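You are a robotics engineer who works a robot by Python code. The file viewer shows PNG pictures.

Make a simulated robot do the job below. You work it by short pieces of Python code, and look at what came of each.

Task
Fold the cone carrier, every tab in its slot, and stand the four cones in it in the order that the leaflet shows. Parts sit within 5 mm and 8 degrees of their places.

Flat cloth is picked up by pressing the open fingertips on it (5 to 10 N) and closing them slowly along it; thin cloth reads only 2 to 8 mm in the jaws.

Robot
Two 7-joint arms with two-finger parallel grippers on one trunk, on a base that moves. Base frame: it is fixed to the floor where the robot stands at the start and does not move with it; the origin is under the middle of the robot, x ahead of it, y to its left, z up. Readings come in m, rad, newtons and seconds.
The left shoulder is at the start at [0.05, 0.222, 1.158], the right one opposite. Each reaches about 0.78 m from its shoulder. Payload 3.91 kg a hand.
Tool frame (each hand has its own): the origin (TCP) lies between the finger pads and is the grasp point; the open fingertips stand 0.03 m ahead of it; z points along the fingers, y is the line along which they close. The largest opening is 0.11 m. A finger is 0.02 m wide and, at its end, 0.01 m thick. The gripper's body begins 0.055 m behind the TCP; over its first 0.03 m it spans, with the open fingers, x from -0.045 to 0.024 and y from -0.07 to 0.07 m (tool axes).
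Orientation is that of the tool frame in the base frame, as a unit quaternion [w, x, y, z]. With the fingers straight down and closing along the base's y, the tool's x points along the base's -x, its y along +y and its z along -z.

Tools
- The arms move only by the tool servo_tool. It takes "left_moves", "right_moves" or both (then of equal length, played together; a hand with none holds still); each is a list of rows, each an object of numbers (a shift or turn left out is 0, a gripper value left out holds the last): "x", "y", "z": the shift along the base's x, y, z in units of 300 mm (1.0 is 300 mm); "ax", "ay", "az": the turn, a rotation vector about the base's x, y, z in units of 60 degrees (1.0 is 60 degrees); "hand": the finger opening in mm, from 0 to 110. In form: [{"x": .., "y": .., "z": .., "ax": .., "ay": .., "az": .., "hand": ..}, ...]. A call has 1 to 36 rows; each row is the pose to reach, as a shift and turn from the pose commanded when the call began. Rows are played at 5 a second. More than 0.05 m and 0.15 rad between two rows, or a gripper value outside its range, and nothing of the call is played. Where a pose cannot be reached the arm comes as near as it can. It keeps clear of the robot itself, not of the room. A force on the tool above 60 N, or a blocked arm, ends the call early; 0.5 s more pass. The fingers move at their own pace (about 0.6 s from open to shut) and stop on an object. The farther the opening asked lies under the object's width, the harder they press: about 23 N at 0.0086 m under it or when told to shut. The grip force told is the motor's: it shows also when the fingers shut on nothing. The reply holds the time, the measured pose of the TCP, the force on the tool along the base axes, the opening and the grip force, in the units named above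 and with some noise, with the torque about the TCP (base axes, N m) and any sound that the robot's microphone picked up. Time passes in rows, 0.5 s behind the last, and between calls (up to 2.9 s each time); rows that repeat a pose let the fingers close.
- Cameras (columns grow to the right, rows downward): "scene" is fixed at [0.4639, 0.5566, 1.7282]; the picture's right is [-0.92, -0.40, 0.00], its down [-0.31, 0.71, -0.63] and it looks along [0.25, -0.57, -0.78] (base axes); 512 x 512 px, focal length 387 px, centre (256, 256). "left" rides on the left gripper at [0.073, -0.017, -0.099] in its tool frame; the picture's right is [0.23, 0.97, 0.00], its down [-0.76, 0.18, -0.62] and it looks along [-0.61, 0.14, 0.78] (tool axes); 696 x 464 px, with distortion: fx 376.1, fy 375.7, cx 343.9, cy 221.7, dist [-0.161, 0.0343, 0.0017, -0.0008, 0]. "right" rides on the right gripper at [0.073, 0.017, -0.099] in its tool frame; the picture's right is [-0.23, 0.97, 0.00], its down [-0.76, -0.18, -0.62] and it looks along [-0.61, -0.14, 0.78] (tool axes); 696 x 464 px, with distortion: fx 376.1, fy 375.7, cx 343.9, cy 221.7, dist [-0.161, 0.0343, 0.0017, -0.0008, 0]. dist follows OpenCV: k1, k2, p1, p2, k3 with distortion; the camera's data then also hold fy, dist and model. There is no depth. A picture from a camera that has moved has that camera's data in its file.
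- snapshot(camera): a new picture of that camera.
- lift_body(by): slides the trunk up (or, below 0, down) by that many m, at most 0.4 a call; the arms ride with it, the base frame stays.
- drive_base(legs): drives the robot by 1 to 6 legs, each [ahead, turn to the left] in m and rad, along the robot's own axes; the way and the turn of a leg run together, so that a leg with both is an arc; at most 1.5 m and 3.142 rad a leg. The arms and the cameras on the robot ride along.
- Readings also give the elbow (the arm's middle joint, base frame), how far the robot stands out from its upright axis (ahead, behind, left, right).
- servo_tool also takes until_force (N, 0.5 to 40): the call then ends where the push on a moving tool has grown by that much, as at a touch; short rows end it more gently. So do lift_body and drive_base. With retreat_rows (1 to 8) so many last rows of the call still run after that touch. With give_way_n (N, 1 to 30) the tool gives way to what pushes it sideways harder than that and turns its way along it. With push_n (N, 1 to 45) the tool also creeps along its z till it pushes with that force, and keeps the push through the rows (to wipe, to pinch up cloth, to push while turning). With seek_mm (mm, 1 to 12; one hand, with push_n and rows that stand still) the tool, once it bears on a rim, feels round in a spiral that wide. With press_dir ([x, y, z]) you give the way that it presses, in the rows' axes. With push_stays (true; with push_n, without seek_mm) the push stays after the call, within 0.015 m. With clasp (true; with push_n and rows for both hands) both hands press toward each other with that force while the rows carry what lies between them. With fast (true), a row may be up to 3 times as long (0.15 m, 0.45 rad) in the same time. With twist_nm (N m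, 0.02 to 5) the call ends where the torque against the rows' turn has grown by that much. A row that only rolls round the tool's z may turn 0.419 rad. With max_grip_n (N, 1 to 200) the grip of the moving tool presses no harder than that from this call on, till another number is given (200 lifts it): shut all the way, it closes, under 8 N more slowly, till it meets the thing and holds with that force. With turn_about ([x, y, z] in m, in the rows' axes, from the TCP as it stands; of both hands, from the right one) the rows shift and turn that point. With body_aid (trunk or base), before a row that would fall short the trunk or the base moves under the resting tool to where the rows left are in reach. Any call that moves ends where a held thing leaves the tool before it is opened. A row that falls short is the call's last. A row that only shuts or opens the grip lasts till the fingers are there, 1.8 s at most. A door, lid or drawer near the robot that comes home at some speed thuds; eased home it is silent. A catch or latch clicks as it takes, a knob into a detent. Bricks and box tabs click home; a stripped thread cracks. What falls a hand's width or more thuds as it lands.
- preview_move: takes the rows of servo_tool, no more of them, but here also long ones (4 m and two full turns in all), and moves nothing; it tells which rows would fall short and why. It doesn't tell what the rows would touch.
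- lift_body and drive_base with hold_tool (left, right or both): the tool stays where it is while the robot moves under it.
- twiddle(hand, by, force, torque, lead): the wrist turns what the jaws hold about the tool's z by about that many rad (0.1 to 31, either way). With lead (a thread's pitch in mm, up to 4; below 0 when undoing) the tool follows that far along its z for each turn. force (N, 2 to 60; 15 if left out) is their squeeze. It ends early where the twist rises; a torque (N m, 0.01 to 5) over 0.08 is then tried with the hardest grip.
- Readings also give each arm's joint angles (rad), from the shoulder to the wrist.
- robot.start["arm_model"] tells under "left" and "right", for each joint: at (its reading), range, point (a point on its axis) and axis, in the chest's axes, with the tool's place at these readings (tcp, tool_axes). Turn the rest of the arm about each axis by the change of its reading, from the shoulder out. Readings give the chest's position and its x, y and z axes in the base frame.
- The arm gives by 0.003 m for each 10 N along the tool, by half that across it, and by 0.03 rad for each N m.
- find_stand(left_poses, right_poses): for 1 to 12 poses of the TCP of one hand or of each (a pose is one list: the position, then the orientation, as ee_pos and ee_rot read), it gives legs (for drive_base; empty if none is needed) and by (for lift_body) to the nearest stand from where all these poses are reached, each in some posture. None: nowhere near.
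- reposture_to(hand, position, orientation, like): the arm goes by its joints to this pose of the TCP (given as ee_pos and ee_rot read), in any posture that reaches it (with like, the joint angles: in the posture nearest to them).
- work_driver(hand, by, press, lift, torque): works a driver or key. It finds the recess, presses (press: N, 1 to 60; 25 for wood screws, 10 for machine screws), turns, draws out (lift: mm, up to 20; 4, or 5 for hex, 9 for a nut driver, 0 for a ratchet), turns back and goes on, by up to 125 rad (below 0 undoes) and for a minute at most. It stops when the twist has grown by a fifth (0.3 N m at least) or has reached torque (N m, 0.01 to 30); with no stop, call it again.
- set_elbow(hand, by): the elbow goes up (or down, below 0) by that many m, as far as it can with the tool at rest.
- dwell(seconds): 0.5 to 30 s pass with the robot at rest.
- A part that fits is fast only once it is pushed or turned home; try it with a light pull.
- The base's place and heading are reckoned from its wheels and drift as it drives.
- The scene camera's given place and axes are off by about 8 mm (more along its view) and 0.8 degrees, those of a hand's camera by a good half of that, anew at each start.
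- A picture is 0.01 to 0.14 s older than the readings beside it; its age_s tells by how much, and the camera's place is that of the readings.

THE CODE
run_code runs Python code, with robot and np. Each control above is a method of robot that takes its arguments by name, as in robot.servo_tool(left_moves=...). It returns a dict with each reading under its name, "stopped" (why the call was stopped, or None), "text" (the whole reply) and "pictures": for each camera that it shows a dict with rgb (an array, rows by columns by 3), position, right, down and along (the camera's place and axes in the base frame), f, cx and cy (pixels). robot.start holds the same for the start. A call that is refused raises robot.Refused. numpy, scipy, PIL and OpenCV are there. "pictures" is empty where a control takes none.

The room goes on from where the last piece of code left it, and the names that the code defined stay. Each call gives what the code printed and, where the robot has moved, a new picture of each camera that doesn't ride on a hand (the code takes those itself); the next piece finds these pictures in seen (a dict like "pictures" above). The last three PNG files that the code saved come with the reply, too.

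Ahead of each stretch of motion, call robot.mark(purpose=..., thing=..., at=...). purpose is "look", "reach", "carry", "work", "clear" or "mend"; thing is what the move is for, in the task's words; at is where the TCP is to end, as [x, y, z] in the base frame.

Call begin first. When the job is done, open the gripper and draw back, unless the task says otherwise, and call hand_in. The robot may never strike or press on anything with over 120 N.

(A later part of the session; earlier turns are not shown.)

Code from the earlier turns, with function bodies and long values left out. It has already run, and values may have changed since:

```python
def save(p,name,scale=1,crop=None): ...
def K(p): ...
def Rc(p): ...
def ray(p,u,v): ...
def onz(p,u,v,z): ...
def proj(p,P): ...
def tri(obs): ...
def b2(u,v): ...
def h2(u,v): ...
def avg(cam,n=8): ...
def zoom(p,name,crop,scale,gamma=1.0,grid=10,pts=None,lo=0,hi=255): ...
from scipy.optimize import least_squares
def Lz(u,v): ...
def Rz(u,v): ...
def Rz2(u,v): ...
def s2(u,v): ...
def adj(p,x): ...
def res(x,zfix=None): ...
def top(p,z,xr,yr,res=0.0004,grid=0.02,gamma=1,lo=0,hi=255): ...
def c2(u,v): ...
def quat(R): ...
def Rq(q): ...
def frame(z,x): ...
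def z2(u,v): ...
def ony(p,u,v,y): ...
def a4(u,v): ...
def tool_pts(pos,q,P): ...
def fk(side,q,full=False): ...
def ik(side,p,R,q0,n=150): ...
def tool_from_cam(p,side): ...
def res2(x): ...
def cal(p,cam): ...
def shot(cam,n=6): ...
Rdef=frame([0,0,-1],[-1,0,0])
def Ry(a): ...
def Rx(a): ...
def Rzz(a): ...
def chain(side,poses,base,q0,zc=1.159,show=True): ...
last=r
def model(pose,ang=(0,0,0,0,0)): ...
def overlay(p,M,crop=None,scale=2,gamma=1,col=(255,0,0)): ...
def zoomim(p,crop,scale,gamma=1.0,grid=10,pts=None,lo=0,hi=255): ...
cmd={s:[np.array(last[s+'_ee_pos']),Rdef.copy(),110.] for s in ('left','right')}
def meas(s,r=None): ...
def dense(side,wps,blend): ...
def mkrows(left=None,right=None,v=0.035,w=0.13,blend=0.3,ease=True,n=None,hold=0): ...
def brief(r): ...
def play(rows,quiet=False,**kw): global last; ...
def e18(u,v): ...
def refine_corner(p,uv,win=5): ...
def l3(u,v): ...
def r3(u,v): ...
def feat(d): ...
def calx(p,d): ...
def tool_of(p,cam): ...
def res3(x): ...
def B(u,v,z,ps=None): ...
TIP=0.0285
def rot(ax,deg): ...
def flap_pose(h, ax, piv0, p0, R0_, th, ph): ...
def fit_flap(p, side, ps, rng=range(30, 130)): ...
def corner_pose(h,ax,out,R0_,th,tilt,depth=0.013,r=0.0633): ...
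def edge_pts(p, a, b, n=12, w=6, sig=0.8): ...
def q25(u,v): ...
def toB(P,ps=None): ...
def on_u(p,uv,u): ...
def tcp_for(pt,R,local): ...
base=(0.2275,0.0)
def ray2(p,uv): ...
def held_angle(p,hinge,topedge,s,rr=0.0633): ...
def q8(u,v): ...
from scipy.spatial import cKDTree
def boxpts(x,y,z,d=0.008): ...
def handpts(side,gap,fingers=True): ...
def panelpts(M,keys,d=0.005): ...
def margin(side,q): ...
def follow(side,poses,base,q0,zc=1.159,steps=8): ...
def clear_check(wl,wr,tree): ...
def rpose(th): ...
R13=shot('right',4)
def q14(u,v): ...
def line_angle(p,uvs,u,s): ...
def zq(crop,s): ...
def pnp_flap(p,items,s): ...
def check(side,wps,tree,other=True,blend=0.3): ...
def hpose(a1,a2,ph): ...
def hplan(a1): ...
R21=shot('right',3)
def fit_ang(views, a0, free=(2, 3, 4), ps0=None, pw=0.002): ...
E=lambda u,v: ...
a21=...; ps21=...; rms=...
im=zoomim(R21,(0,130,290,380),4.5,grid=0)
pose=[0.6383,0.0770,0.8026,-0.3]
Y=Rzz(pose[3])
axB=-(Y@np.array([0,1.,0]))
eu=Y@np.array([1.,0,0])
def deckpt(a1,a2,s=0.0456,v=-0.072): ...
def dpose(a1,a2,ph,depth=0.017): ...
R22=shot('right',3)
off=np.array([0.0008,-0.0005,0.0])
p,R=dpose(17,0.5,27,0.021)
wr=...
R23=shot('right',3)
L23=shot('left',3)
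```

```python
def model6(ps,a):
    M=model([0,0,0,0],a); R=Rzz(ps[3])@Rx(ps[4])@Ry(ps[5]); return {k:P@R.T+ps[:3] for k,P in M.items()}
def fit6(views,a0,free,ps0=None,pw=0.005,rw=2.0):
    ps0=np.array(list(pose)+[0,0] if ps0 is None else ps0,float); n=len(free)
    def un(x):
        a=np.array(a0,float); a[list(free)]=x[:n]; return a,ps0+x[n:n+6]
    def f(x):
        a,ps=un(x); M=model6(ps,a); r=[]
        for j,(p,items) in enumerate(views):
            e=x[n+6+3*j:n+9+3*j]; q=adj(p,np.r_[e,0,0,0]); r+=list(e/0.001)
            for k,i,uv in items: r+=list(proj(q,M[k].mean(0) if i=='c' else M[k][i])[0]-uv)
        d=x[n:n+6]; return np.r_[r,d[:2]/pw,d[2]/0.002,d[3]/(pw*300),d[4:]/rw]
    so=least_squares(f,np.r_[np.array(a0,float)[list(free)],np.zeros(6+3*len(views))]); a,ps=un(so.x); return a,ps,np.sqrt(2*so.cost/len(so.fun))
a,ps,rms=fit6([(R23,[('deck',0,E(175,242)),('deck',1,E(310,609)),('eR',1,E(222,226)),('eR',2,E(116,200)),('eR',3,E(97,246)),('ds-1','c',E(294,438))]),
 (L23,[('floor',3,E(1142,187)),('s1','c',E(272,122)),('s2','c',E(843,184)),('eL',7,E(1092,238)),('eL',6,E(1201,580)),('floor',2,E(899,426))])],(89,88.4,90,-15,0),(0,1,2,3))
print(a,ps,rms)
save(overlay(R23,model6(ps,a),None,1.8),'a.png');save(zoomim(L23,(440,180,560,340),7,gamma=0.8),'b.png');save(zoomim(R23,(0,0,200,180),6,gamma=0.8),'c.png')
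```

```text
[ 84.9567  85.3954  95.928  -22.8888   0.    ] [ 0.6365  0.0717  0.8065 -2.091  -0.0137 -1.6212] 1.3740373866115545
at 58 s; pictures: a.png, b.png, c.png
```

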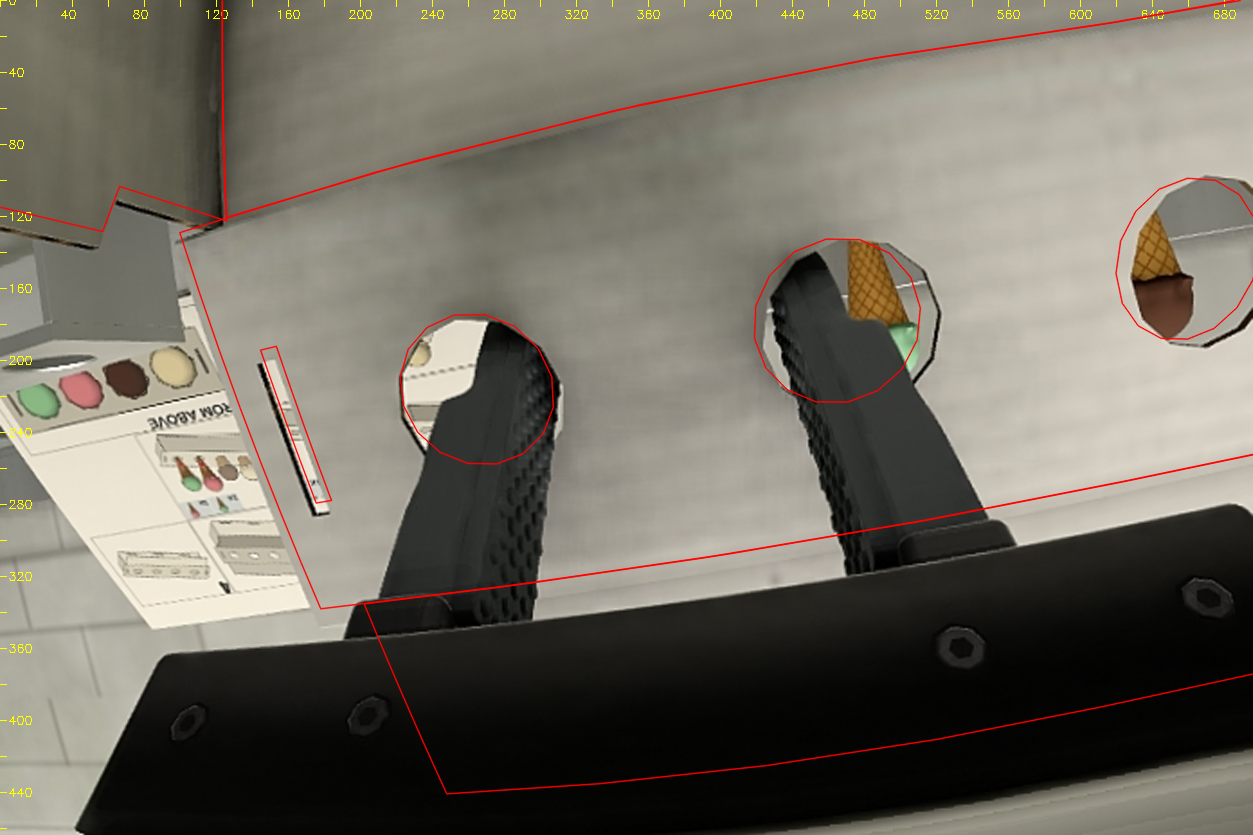

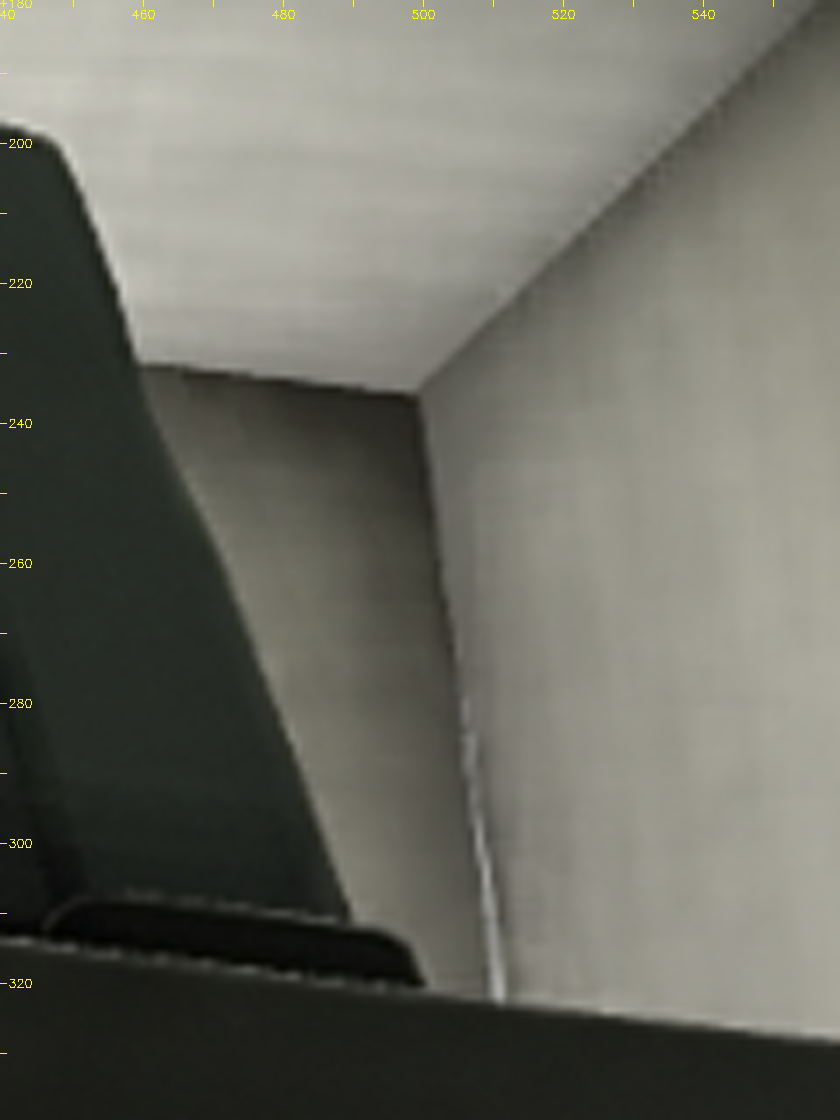

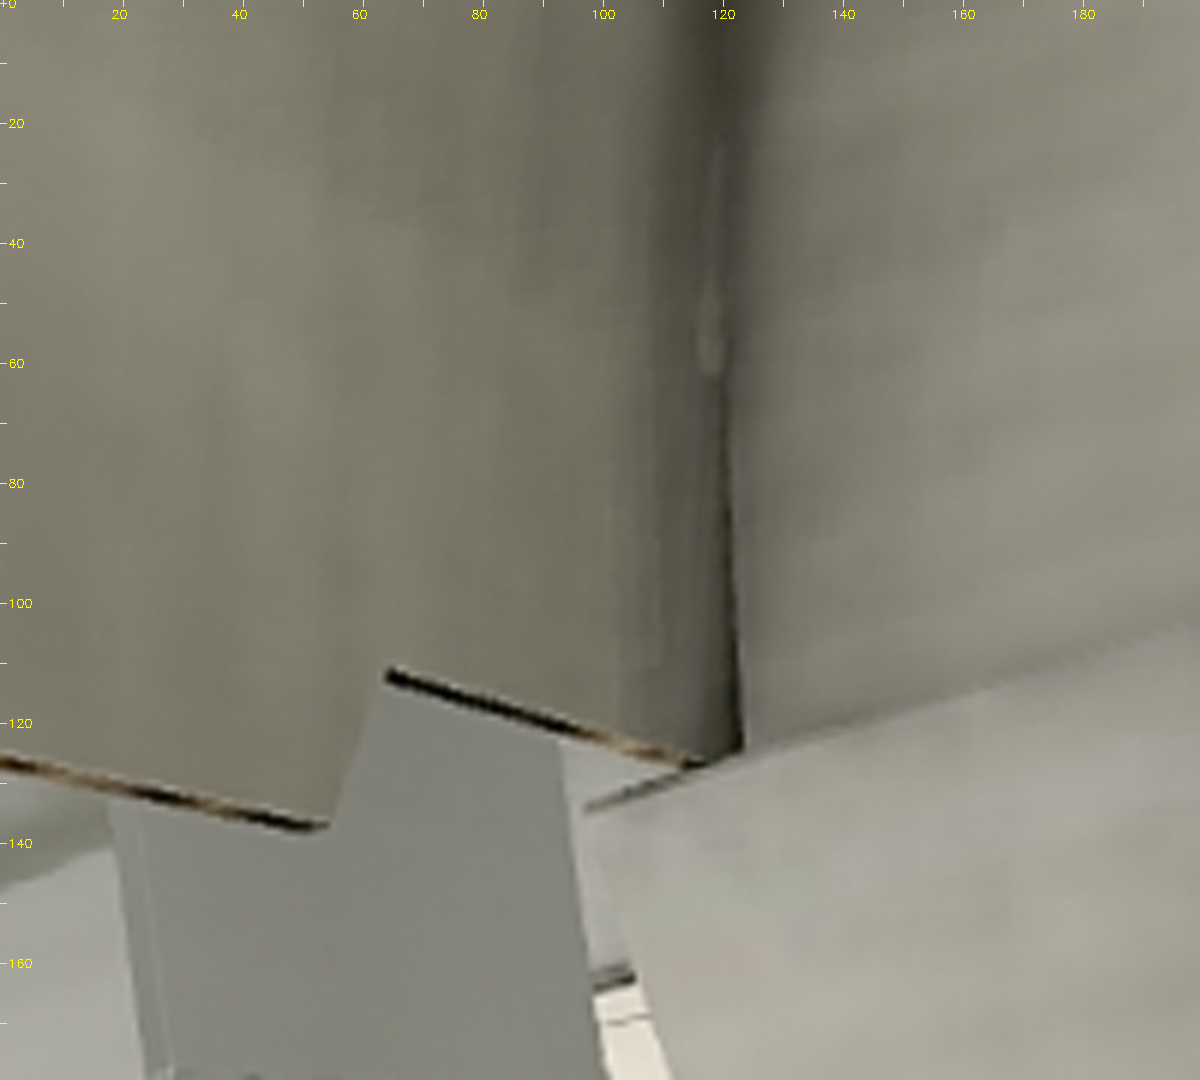

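```python
pose=[0.6373,0.0745,0.8026,-1.3]; Y=Rzz(pose[3]); axB=-(Y@np.array([0,1.,0])); eu=Y@np.array([1.,0,0]); ev=Y@np.array([0,1.,0])
pm,Rm=meas('right'); print('depth now',(TIP-((deckpt(97,-24)+[0,0,0.003]-pm)@Rm[:,2])))
cmd['right'][0]=cmd['right'][0]+[0.001,-0.001,0]
robot.mark(purpose='clear',thing='deck of the cone carrier',at=list(map(float,dpose(55,0,42,-0.015)[0])))
wr=[dpose(82,-12,51,0.018),dpose(68,-5,46,0.018),dpose(56,0,42,0.018)]
play(mkrows(right=wr,v=0.018,w=0.1,blend=0.3))
play({'right_moves':[{'hand':60}]},quiet=True)
R24=shot('right',3); L24=shot('left',3)
save(overlay(R24,model(pose,(89,88.4,55,0,0)),None,1.8),'a.png');save(overlay(L24,model(pose,(89,88.4,55,0,0)),None,1.8),'b.png')
```

```text
depth now 0.012066015131343956
stopped: None
t: 59.6
left_ee_pos: [0.5689, 0.1401, 0.833]
left_ee_rot: [0.245, 0.085, 0.965, -0.022]
left_contact_force: [-1.4, 2.4, 13.9]
left_still pressing with: 14
left_moment: [0.07, -0.02, 0.2]
left_finger_gap: 0.0366
left_gripper_force: 1.0
left_joint angles: [1.515, 0.75, -2.213, 2.346, -2.655, 1.182, -1.367]
right_ee_pos: [0.6899, 0.0017, 0.902]
right_ee_rot: [0.357, 0.012, 0.934, -0.004]
right_contact_force: [-0.9, -2.3, 0.3]
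right_moment: [-0.09, 0.04, -0.02]
right_finger_gap: 0.046
right_gripper_force: 8.2
right_joint angles: [1.634, 0.175, -2.012, 1.859, -2.379, 1.342, -1.176]
right joints allow a turn about the tool's z of: [4.712, -2.269]
chest position: [0.2276, 0.0002, 1.1538]
left meas-cmd mm [-1.3 -1.7 -0.3] deg [ 0.  -0.1  0.8]
right meas-cmd mm [-0.9  0.9  0.2] deg [ 0.1  0.2 -0.1]
left meas-cmd mm [-1.3 -1.7 -0.3] deg [ 0.  -0.1  0.8]
right meas-cmd mm [-0.   3.  -1.4] deg [ 0.2 -0.2 -0.1]
at 60 s; pictures: scene, a.png, b.png
```

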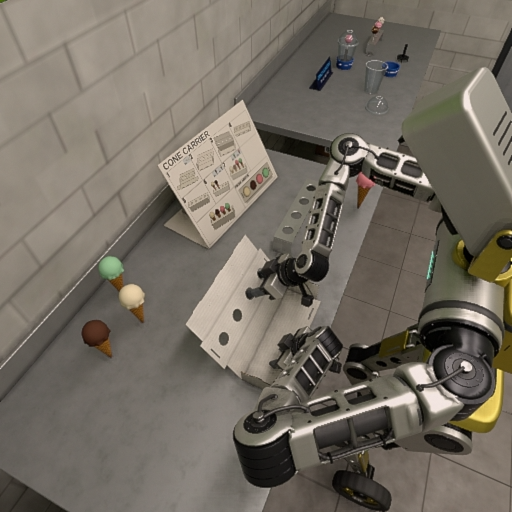

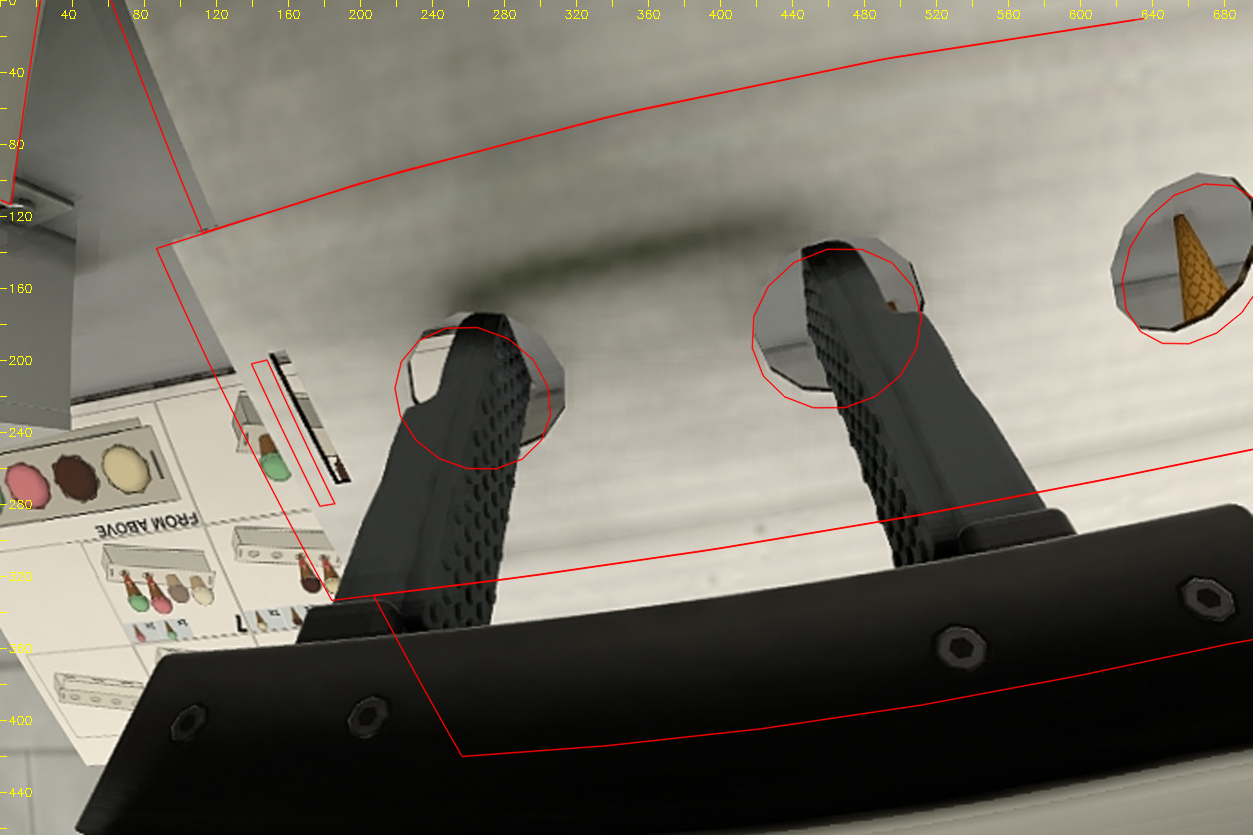

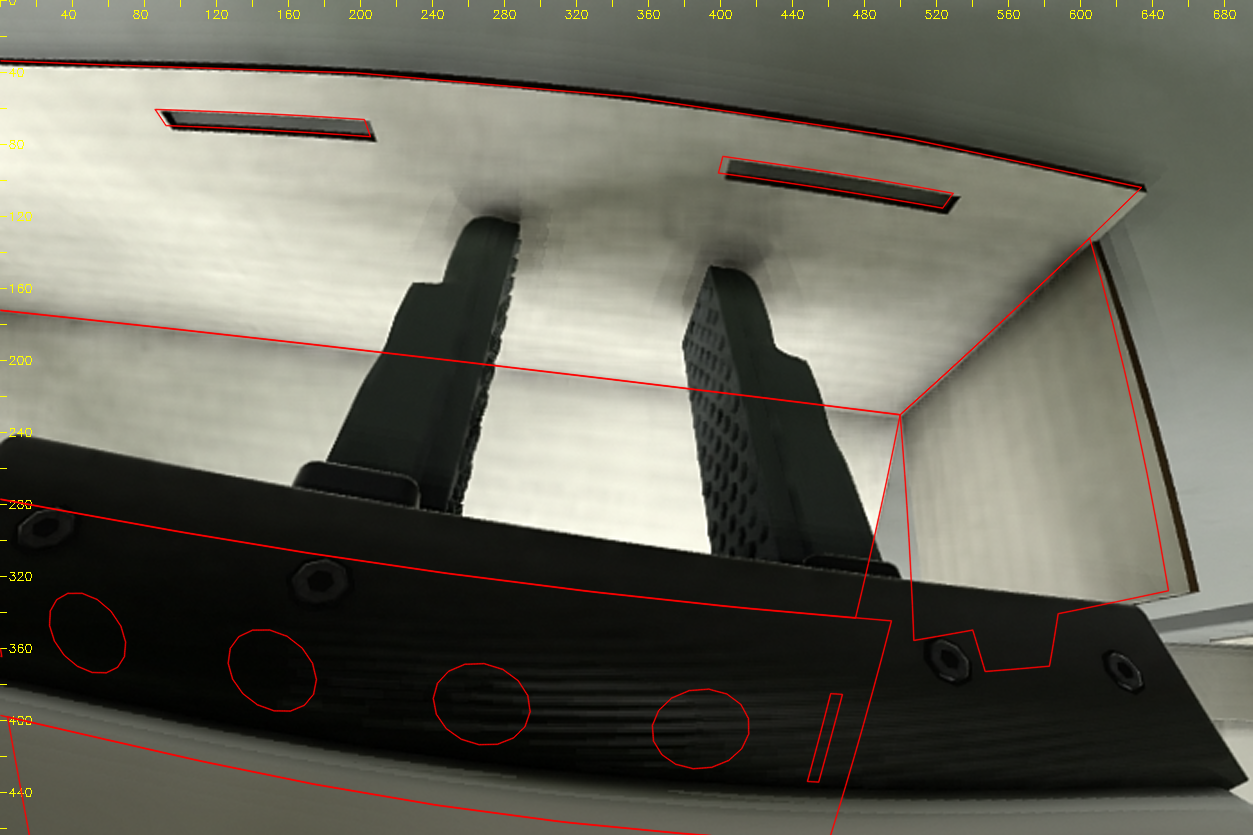

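```python
z=zq((240,140),4.5)
print('R13 held',held_angle(R13,z(630,300),z(250,275),-1)[0],held_angle(R13,z(630,300),z(930,145),-1)[0])
a,ps,rms=fit6([(R24,[('deck',0,E(171,243)),('back',1,E(217,226)),('ds-1','c',E(310,417))]),
 (L24,[('floor',3,E(1146,191)),('s1','c',E(269,126)),('s2','c',E(841,186)),('eL',7,E(1093,243)),('eL',6,E(1189,592)),('floor',2,E(901,415))])],(89,88.4,54,0,0),(0,2,3),rw=0.2)
print(a,ps,rms)
pose=[ps[0],ps[1],0.8026,ps[3]]; Y=Rzz(pose[3]); axB=-(Y@np.array([0,1.,0])); eu=Y@np.array([1.,0,0]); ev=Y@np.array([0,1.,0])
cmd['right'][0]=cmd['right'][0]+[0,0.002,-0.0005]
pc,Rc_=cmd['right'][0],cmd['right'][1]
GAP=28
def push_pose(th,r=0.062,s=-1):
    d=np.array([0,s*np.cos(np.radians(th)),np.sin(np.radians(th))]); n=np.array([0,s*np.sin(np.radians(th)),-np.cos(np.radians(th))])
    Ept=np.array([-0.043,s*0.1496,-0.0008])+r*d+0.0008*n
    return B(*(Ept+[0,-s*GAP/2000,TIP])),Y@Rdef
p0,R0_=push_pose(80)
wr=[(pc-Rc_[:,2]*0.035,Rc_,60),(p0+[0.01,0.012,0.04],rot(axB,12)@R0_,GAP),(p0+[0,0,0.02],R0_,GAP),(p0,R0_,GAP)]
tall=cKDTree(panelpts(model(pose,(87,86.5,a[2],a[3],0)),['eL','eR','front','back']))
dm,dh=check('right',wr,tall); print(dm.round(3),dh.min())
rows=mkrows(right=wr,v=0.025); print(robot.preview_move(**rows)['text'])
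```

```text
R13 held 133.28317078875847 133.70851509079506
[85.7861 88.4    51.4527 -0.8396  0.    ] [ 0.638   0.0752  0.8024 -1.3063  0.0182  0.0499] 0.45975185464497037
[0.032 0.032 0.033 0.035 0.038 0.041 0.043 0.047 0.046 0.039 0.036 0.028 0.025 0.023 0.02  0.017 0.014 0.012 0.01  0.008 0.007 0.007 0.007 0.007
 0.007] 0.023203236620139022
every row is in reach
at 60 s; pictures: scene
```

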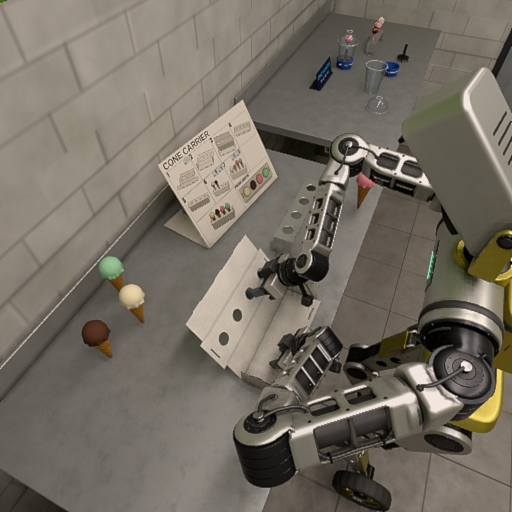

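```python
robot.mark(purpose='mend',thing='right end flap of the cone carrier (set upright again)',at=list(map(float,p0)))
play(rows)
R25=shot('right',4); save(overlay(R25,model(pose,(86,86,51.5,-1,0)),(150,0,600,330),2.8),'a.png')
```

```text
stopped: None
t: 62.6
left_ee_pos: [0.5689, 0.14, 0.833]
left_ee_rot: [0.246, 0.086, 0.965, -0.022]
left_contact_force: [0.9, 2.7, 14.0]
left_still pressing with: 14
left_moment: [0.12, -0.08, 0.15]
left_finger_gap: 0.0366
left_gripper_force: 1.1
left_joint angles: [1.517, 0.75, -2.213, 2.346, -2.655, 1.182, -1.368]
right_ee_pos: [0.5906, -0.0712, 0.8931]
right_ee_rot: [0.001, 0.012, 1.0, 0.001]
right_contact_force: [-0.1, -0.9, 0.0]
right_moment: [-0.01, 0.01, 0.04]
right_finger_gap: 0.0299
right_gripper_force: 0.1
right_joint angles: [1.606, 0.496, -1.862, 1.979, -1.655, 1.306, -1.625]
right joints allow a turn about the tool's z of: [4.887, -1.396]
chest position: [0.2275, 0.0004, 1.1538]
left meas-cmd mm [-1.3 -1.8 -0.3] deg [ 0.  -0.2  0.7]
right meas-cmd mm [-1.1 -0.2  1.9] deg [ 0.1 -0.1 -0.1]
at 63 s; pictures: scene, a.png
```

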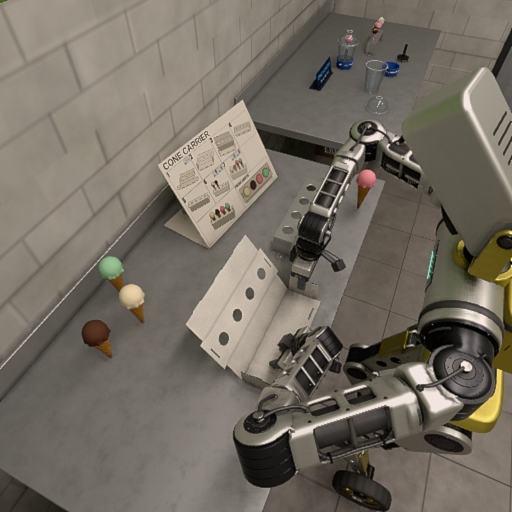

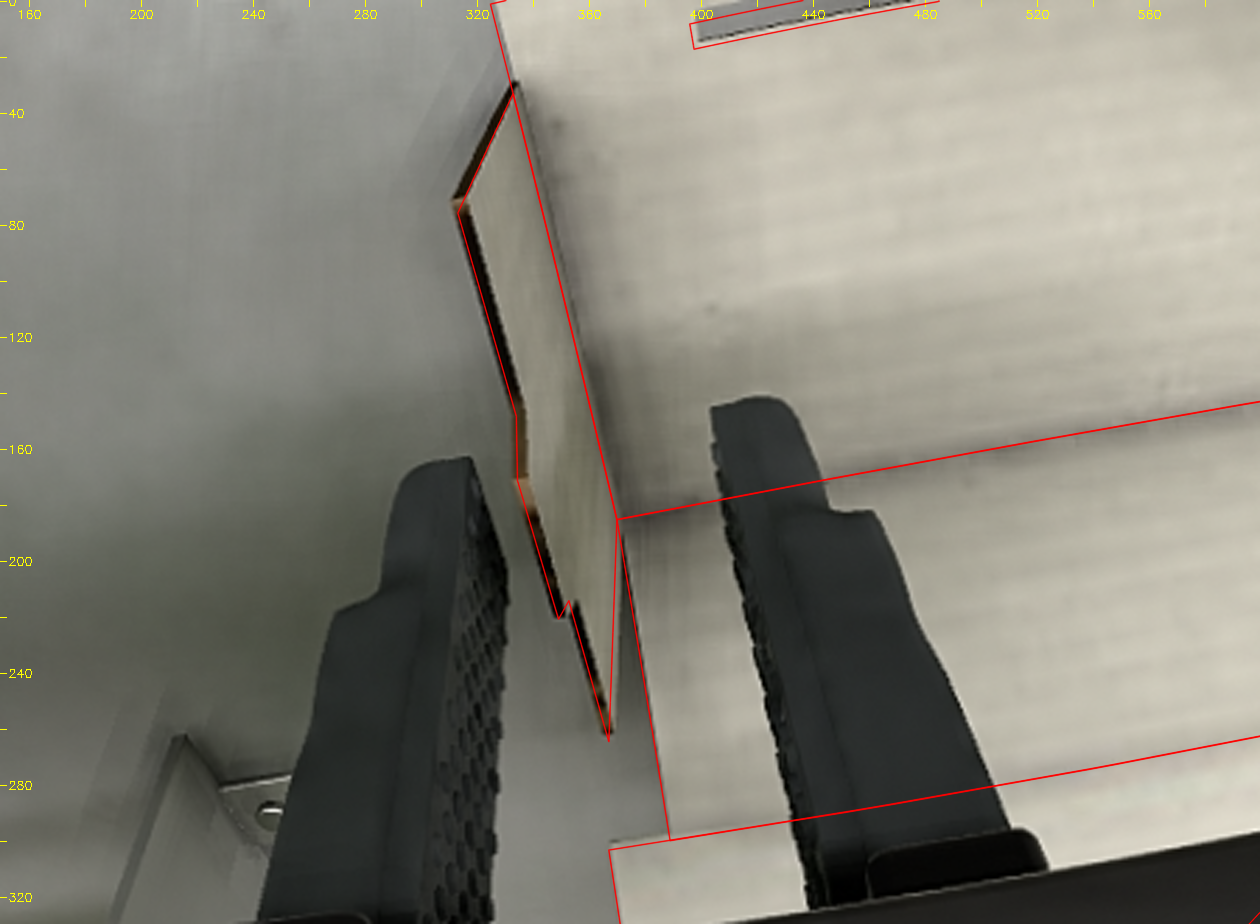

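```python
z=zq((150,0),2.8)
def flapfit(p,items,side='eR',a0=88):
    i=1 if side=='eR' else 0; aa=[88,88,51.5,-1,0]; aa[i]=a0
    a,ps,rms=fit6([(p,items)],aa,(i,),rw=0.15); return a[i],ps,rms
fa,fps,rms=flapfit(R25,[('eR',7,z(515,85)),('eR',6,z(460,205)),('eR',1,z(608,733)),('eR',0,z(619,524))]); print(fa,fps,rms)
dcorr=np.array(fps[:3])-pose[:3]; print(dcorr)
cmd['right'][0]=cmd['right'][0]+[-0.0008,-0.0002,0.0012]
robot.mark(purpose='mend',thing='right end flap of the cone carrier (overfold again)',at=list(map(float,push_pose(135)[0])))
wr=[(push_pose(t)[0]+[0,0.001,0],R0_) for t in np.linspace(80,133,8)[1:]]
play(mkrows(right=wr,v=0.012,blend=0.2),quiet=True)
R26=shot('right',4); save(overlay(R26,model(pose,(86,133,51.5,-1,0)),(150,0,600,330),2.8),'a.png')
```

```text
85.82501204516707 [ 0.6379  0.0755  0.8026 -1.5212  0.0002 -0.0584] 0.852441997553288
[-0.0001  0.0004 -0.    ]
left meas-cmd mm [-1.3 -1.8 -0.3] deg [ 0.  -0.2  0.7]
right meas-cmd mm [-0.6  0.3 -0.5] deg [-0.  -0.1 -0.1]
at 64 s; pictures: scene, a.png
```

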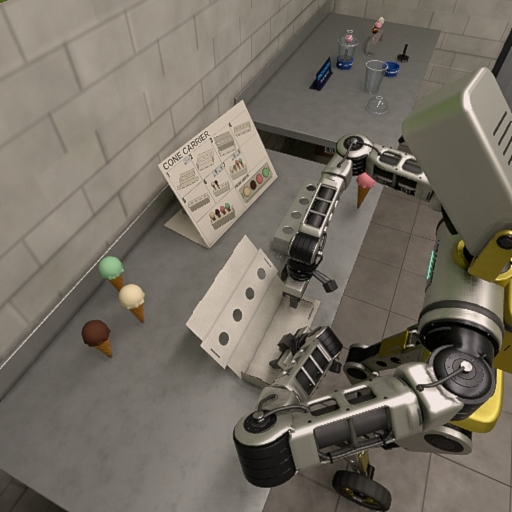

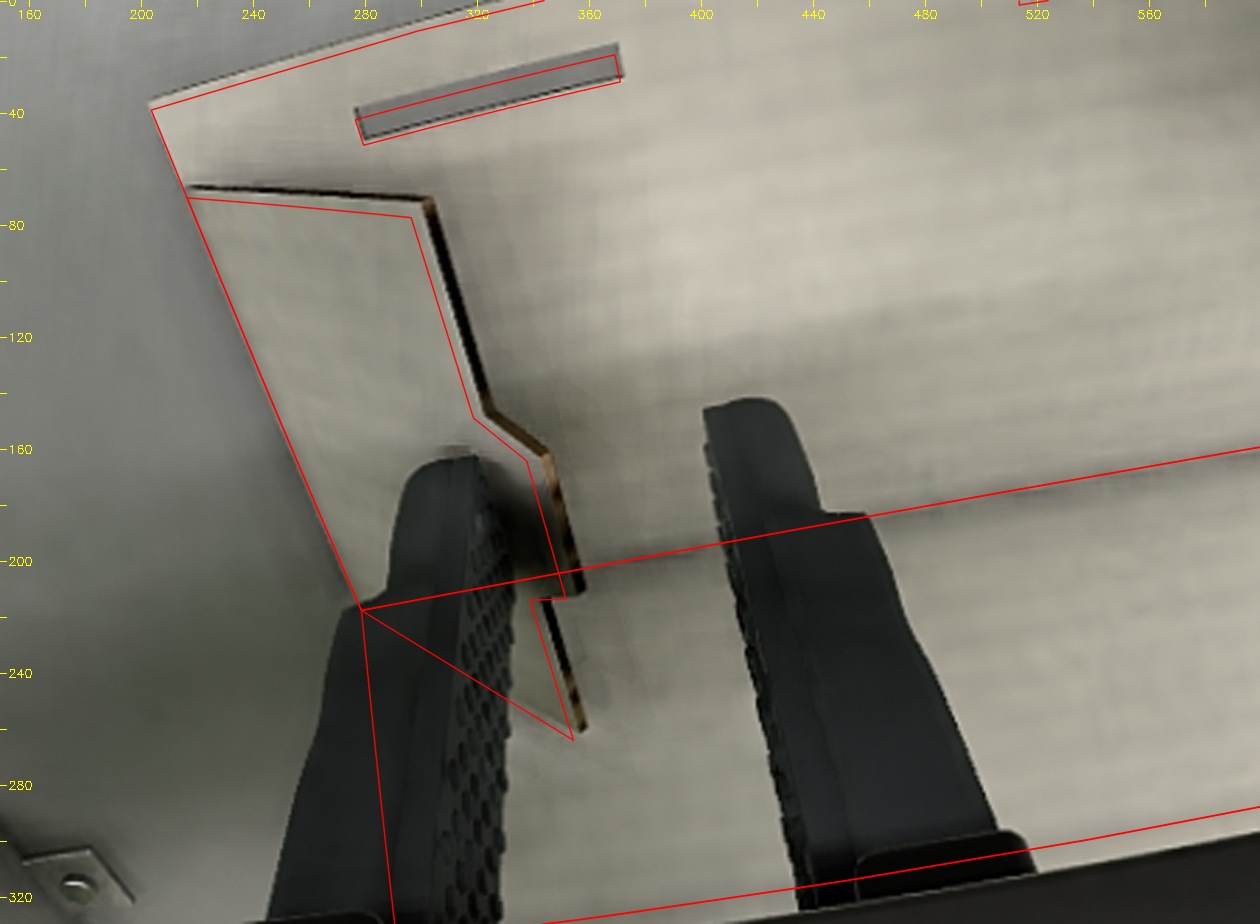

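```python
print(flapfit(R26,[('floor',0,z(148,103)),('s0','c',z(489,92)),('eR',7,z(187,188)),('eR',6,z(428,203)),('eR',1,z(583,728))],a0=134))
wr=[(push_pose(t)[0]+[0,0.001,0],R0_) for t in np.linspace(133,82,6)[1:]]
play(mkrows(right=wr,v=0.016,blend=0.2),quiet=True)
R27=shot('right',4); save(overlay(R27,model(pose,(86,90,51.5,-1,0)),(150,0,600,330),2.8),'a.png')
```

```text
(np.float64(135.04367447861438), array([ 0.6375,  0.0754,  0.8029, -1.553 , -0.0074,  0.0403]), np.float64(0.36043453380744633))
left meas-cmd mm [-1.3 -1.8 -0.3] deg [-0.1 -0.2  0.7]
right meas-cmd mm [ 0.6  0.7 -1.3] deg [ 0.1 -0.1 -0.1]
at 66 s; pictures: scene, a.png
```

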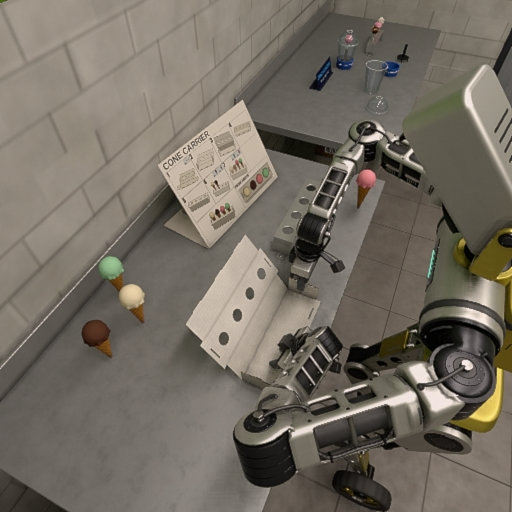

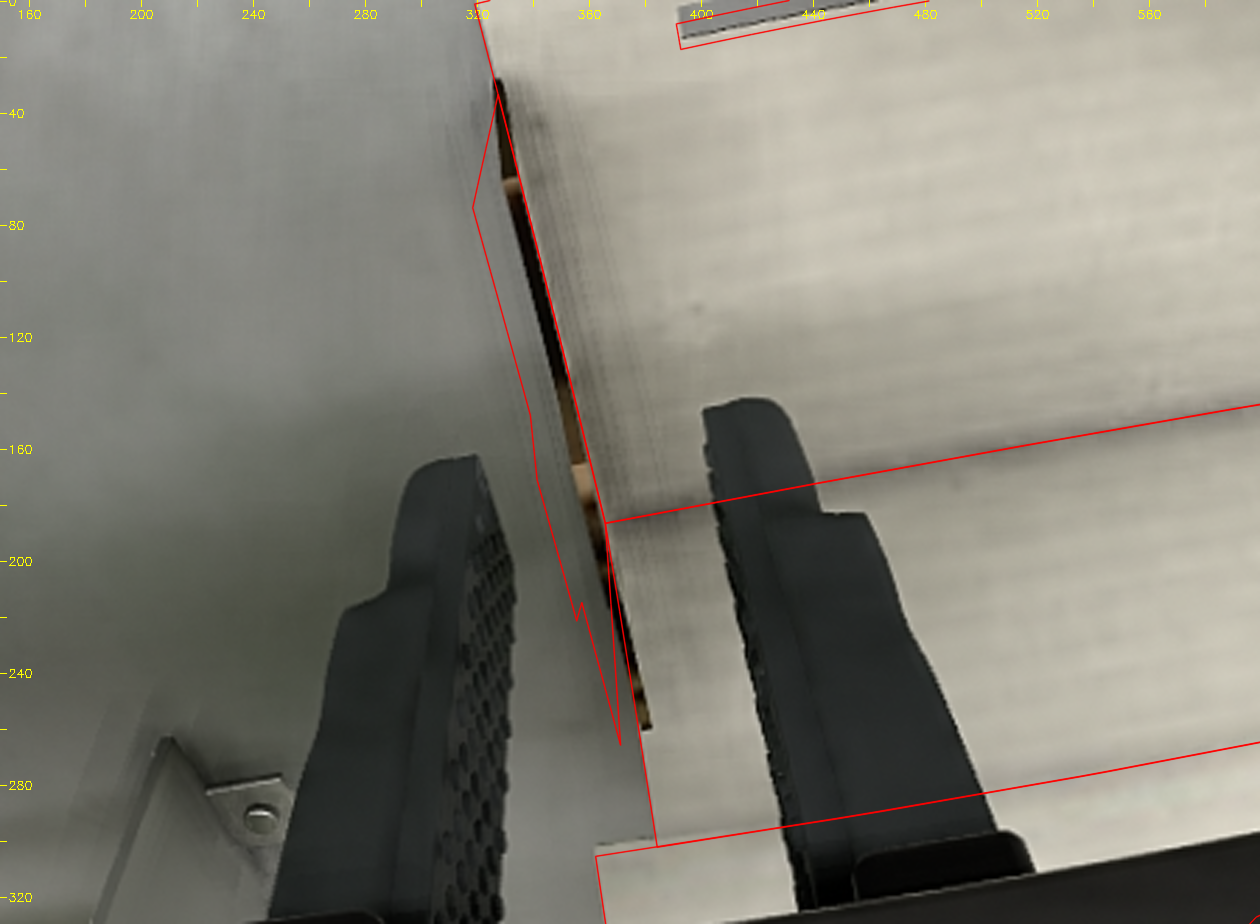

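```python
fa,fps,rms=flapfit(R27,[('eR',7,z(498,81)),('eR',6,z(511,184)),('eR',1,z(646,727)),('deck',0,z(595,848))],a0=93); print(fa,fps,rms)
t,Rt=tool_of(R27['raw'],'right'); tb=toB(t,fps); print('TCP in blank frame',tb,last['right_finger_gap'])
need=(-0.1496+0.0008-0.0002)-(tb[1]+last['right_finger_gap']/2+0.0003); print('shift',need)
robot.mark(purpose='mend',thing='right end flap of the cone carrier (set upright)',at=list(map(float,cmd['right'][0]+ev*need)))
play(mkrows(right=[(cmd['right'][0]+ev*(need+0.0012),R0_)],n=4),quiet=True)
R28=shot('right',4); save(overlay(R28,model(pose,(86,90,51.5,-1,0)),(150,0,600,330),2.8),'a.png')
```

```text
93.80159902095545 [ 0.6369  0.0755  0.8019 -1.4242  0.0058  0.0378] 0.32015562248874746
TCP in blank frame [-0.0425 -0.1443  0.0882] 0.0279
shift -0.01898902467358274
left meas-cmd mm [-1.3 -1.8 -0.3] deg [-0.1 -0.2  0.7]
right meas-cmd mm [-0.3 -0.4 -1.7] deg [ 0.1 -0.1 -0.1]
at 68 s; pictures: scene, a.png
```

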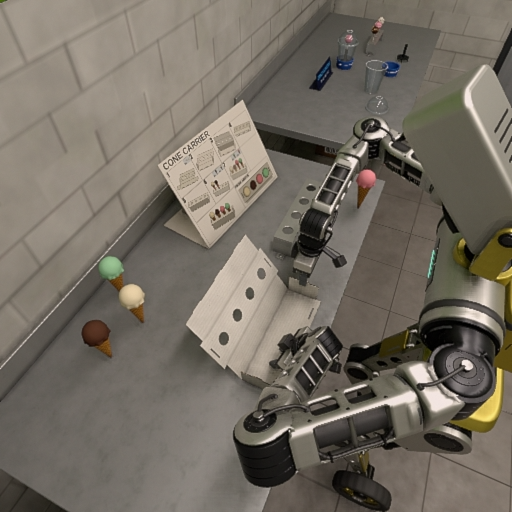

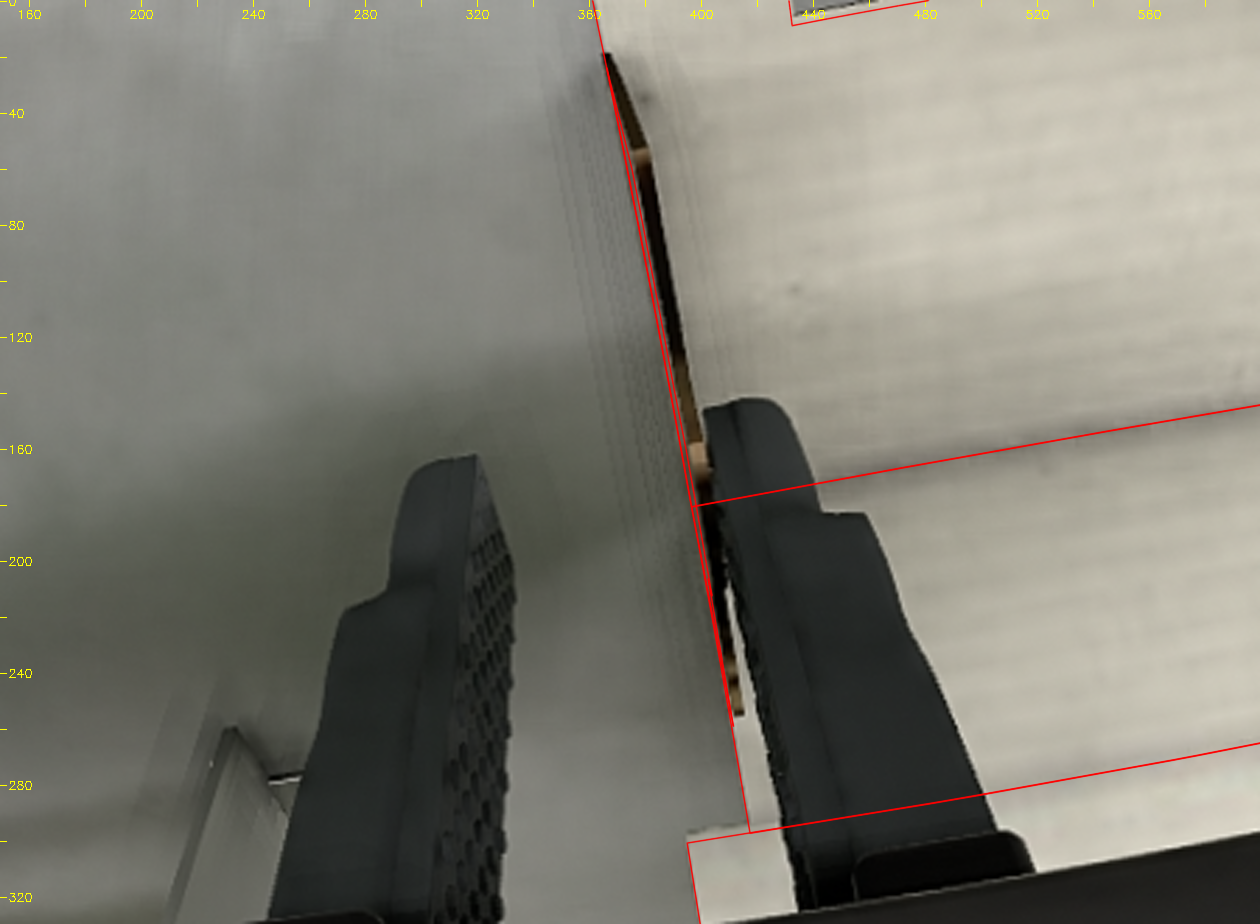

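```python
fa,fps,rms=flapfit(R28,[('eR',7,z(606,56)),('eR',6,z(641,155)),('eR',1,z(737,713)),('deck',0,z(687,836))],a0=91); print(fa,fps,rms)
sh=-0.071*np.radians(fa-90.0); print(sh)
play(mkrows(right=[(cmd['right'][0]+ev*sh,R0_)],n=1),quiet=True)
R29=shot('right',4); save(overlay(R29,model(pose,(86,90,51.5,-1,0)),(150,0,600,330),2.8),'a.png')
```

```text
90.75591678701073 [ 0.6371  0.0754  0.8019 -1.4177 -0.0007  0.0326] 0.36950948967262526
-0.0009367198131148137
left meas-cmd mm [-1.3 -1.8 -0.3] deg [-0.  -0.2  0.5]
right meas-cmd mm [ 1.7  0.1 -1.2] deg [ 0.1 -0.1 -0.1]
at 68 s; pictures: scene, a.png
```

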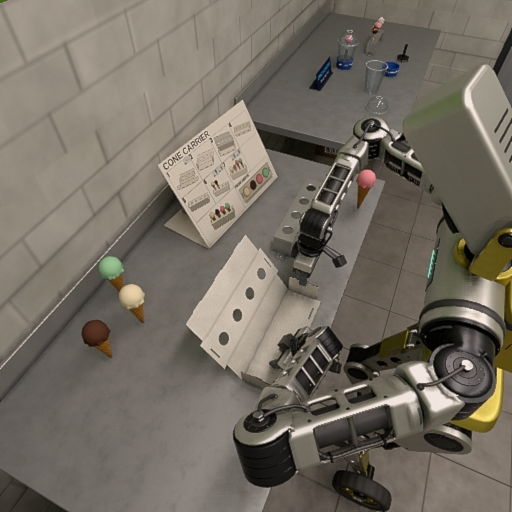

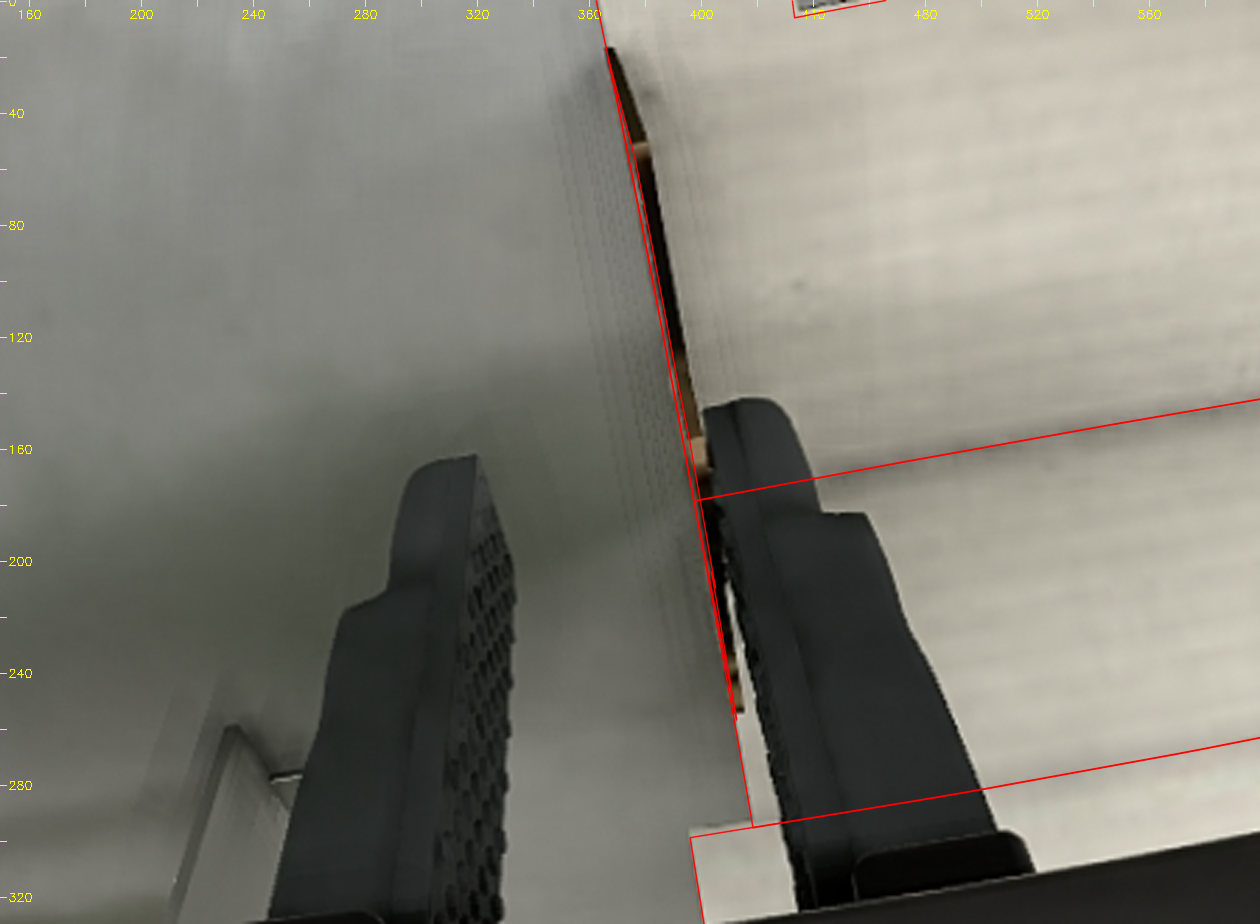

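```python
pose=[0.6373,0.0754,0.8024,-1.42]; Y=Rzz(pose[3]); axB=-(Y@np.array([0,1.,0])); eu=Y@np.array([1.,0,0]); ev=Y@np.array([0,1.,0])
def fpose(a1,a2,a3,psi,cam,vg=-0.128,sg=0.050,A=None):
    d3=rot(axB,a1+a2+a3)@eu; P=B(0,vg,-0.0008)+rot(axB,a1)@eu*0.0656+rot(axB,a1+a2)@eu*0.0912+d3*sg
    if A is not None: d3=rot(axB,A)@eu
    c,s=np.cos(np.radians(psi)),np.sin(np.radians(psi))
    return P,frame(-d3*c+ev*s,cam*(-d3*s-ev*c))
path=[(52,0,0),(70,12,4),(86,25,4),(88,45,0),(88,65,-5),(88,80,-10),(89,90,-12)]
PINK=np.array([0.53,-0.49,0.93])
def segd(p,a,b):
    t=np.clip((p-a)@(b-a)/((b-a)@(b-a)),0,1); return np.linalg.norm(p-a-t*(b-a))
for psi in (30,45,60):
  for cam in (1,-1):
    q=np.array(last['right_joint angles']); out=[]
    for a in path:
        q,e=follow('right',[fpose(*a,psi,cam)],base,q,zc=1.154); P=fk('right',q,True)[2]+[base[0],base[1],1.154]
        out.append('%.3f/%.2f(j%d)/%.2f'%(e,margin('right',q).min(),np.argmin(margin('right',q))+1,segd(PINK,P[3],P[5])))
    print(psi,cam,' '.join(out),'elbow',P[3].round(2),'wrist',P[5].round(2))
```

```text
30 1 0.156/0.03(j7)/0.19 0.117/0.03(j7)/0.36 0.000/0.11(j4)/0.36 0.044/0.03(j4)/0.21 0.055/0.03(j3)/0.44 0.047/0.03(j3)/0.43 0.068/0.03(j3)/0.43 elbow [ 0.55 -0.1   1.18] wrist [ 0.34 -0.08  0.99]
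30 -1 0.002/0.10(j6)/0.36 0.000/0.79(j4)/0.28 0.000/0.11(j4)/0.29 0.044/0.03(j4)/0.14 0.045/0.03(j4)/0.40 0.010/0.03(j4)/0.40 0.000/0.14(j4)/0.40 elbow [ 0.05 -0.18  0.96] wrist [ 0.33 -0.14  0.92]
45 1 0.148/0.03(j7)/0.16 0.110/0.03(j3)/0.36 0.005/0.12(j4)/0.32 0.030/0.03(j4)/0.21 0.076/0.03(j4)/0.22 0.112/0.03(j4)/0.23 0.141/0.03(j4)/0.24 elbow [ 0.54 -0.37  1.14] wrist [ 0.45 -0.11  1.05]
45 -1 0.000/0.39(j6)/0.28 0.000/0.75(j4)/0.24 0.000/0.12(j4)/0.25 0.030/0.03(j4)/0.17 0.029/0.03(j4)/0.28 0.003/0.03(j4)/0.34 0.000/0.03(j5)/0.34 elbow [ 0.15 -0.37  0.93] wrist [ 0.36 -0.18  0.91]
60 1 0.175/0.03(j7)/0.14 0.132/0.05(j5)/0.32 0.000/0.03(j5)/0.27 0.016/0.03(j4)/0.22 0.077/0.03(j4)/0.24 0.116/0.03(j4)/0.25 0.148/0.03(j4)/0.26 elbow [ 0.51 -0.41  1.18] wrist [ 0.47 -0.15  1.06]
60 -1 0.000/0.62(j6)/0.23 0.000/0.74(j4)/0.21 0.000/0.20(j4)/0.23 0.002/0.03(j4)/0.20 0.003/0.03(j4)/0.22 0.000/0.03(j5)/0.25 0.000/0.03(j5)/0.26 elbow [ 0.25 -0.45  0.96] wrist [ 0.4  -0.21  0.9 ]
at 68 s; pictures: none, as the robot has not moved
```

```python
path=[(52,0,0),(70,12,4),(86,25,4),(88,45,0),(88,65,-8),(88,80,-14),(89,90,-18)]
for psi in (70,80,90):
  for cam in (1,-1):
    q=np.array(last['right_joint angles']); out=[]
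    for a in path:
        q,e=follow('right',[fpose(*a,psi,cam,vg=-0.135,sg=0.048)],base,q,zc=1.154); P=fk('right',q,True)[2]+[base[0],base[1],1.154]
        out.append('%.3f/%.2f(j%d)/%.2f'%(e,margin('right',q).min(),np.argmin(margin('right',q))+1,segd(PINK,P[3],P[5])))
    p,R=fpose(*a,psi,cam,vg=-0.135,sg=0.048); W=handpts('right',2)@R.T+p
    print(psi,cam,' '.join(out),'elbow',P[3].round(2),'wrist',P[5].round(2),q.round(2),'lowest over table %.3f'%W[W[:,0]>0.475,2].min())
for psi in (70,80,90):
    wr=[(cmd['right'][0]+[0,0,0.05],R0_)]+[fpose(*a,psi,-1,vg=-0.135,sg=0.048) for a in path]
    rows=mkrows(right=wr,v=0.06,w=0.25,blend=0,ease=False); print(psi,len(rows['right_moves']))
    try: print(robot.preview_move(**rows)['text'])
    except Exception as ex: print(ex)
```

```text
70 1 0.169/0.03(j7)/0.14 0.122/0.10(j3)/0.28 0.000/0.10(j5)/0.23 0.025/0.03(j5)/0.22 0.076/0.03(j5)/0.23 0.113/0.03(j5)/0.25 0.140/0.03(j5)/0.26 elbow [ 0.48 -0.44  1.19] wrist [ 0.49 -0.18  1.05] [ 1.79  0.86 -2.3   2.45 -2.83  0.3  -2.97] lowest over table 0.817
70 -1 0.000/0.75(j6)/0.20 0.000/0.76(j4)/0.18 0.000/0.28(j4)/0.19 0.000/0.14(j4)/0.19 0.000/0.14(j4)/0.19 0.000/0.20(j4)/0.22 0.000/0.10(j7)/0.24 elbow [ 0.25 -0.45  0.96] wrist [ 0.43 -0.23  0.91] [-0.24  0.89 -0.63  2.23 -1.04  0.32 -2.9 ] lowest over table 0.811
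80 1 0.138/0.03(j7)/0.13 0.085/0.10(j3)/0.26 0.000/0.03(j7)/0.22 0.031/0.03(j5)/0.20 0.083/0.03(j5)/0.22 0.120/0.03(j5)/0.24 0.147/0.03(j5)/0.25 elbow [ 0.48 -0.44  1.19] wrist [ 0.52 -0.2   1.04] [ 1.81  0.85 -2.35  2.33 -2.83 -0.01 -2.97] lowest over table 0.814
80 -1 0.000/0.87(j6)/0.18 0.000/0.79(j4)/0.16 0.000/0.38(j4)/0.17 0.000/0.26(j4)/0.17 0.000/0.26(j4)/0.18 0.000/0.03(j7)/0.20 0.000/0.03(j7)/0.22 elbow [ 0.26 -0.44  0.95] wrist [ 0.46 -0.24  0.9 ] [-0.17  0.85 -0.6   2.13 -0.92  0.58 -2.97] lowest over table 0.807
90 1 0.139/0.03(j7)/0.13 0.053/0.32(j3)/0.22 0.000/0.07(j7)/0.19 0.037/0.03(j5)/0.19 0.089/0.03(j5)/0.20 0.126/0.03(j5)/0.22 0.154/0.03(j5)/0.24 elbow [ 0.49 -0.43  1.18] wrist [ 0.55 -0.21  1.01] [ 1.76  0.83 -2.36  2.18 -2.83 -0.32 -2.97] lowest over table 0.810
90 -1 0.000/0.97(j6)/0.16 0.000/0.83(j4)/0.14 0.000/0.48(j4)/0.15 0.000/0.39(j4)/0.16 0.000/0.14(j7)/0.17 0.000/0.03(j7)/0.19 0.000/0.03(j7)/0.21 elbow [ 0.27 -0.43  0.94] wrist [ 0.49 -0.25  0.88] [-0.1   0.79 -0.58  2.01 -0.89  0.83 -2.97] lowest over table 0.804
70 19
every row is in reach
80 20
every row is in reach
90 20
every row is in reach
at 68 s; pictures: scene
```

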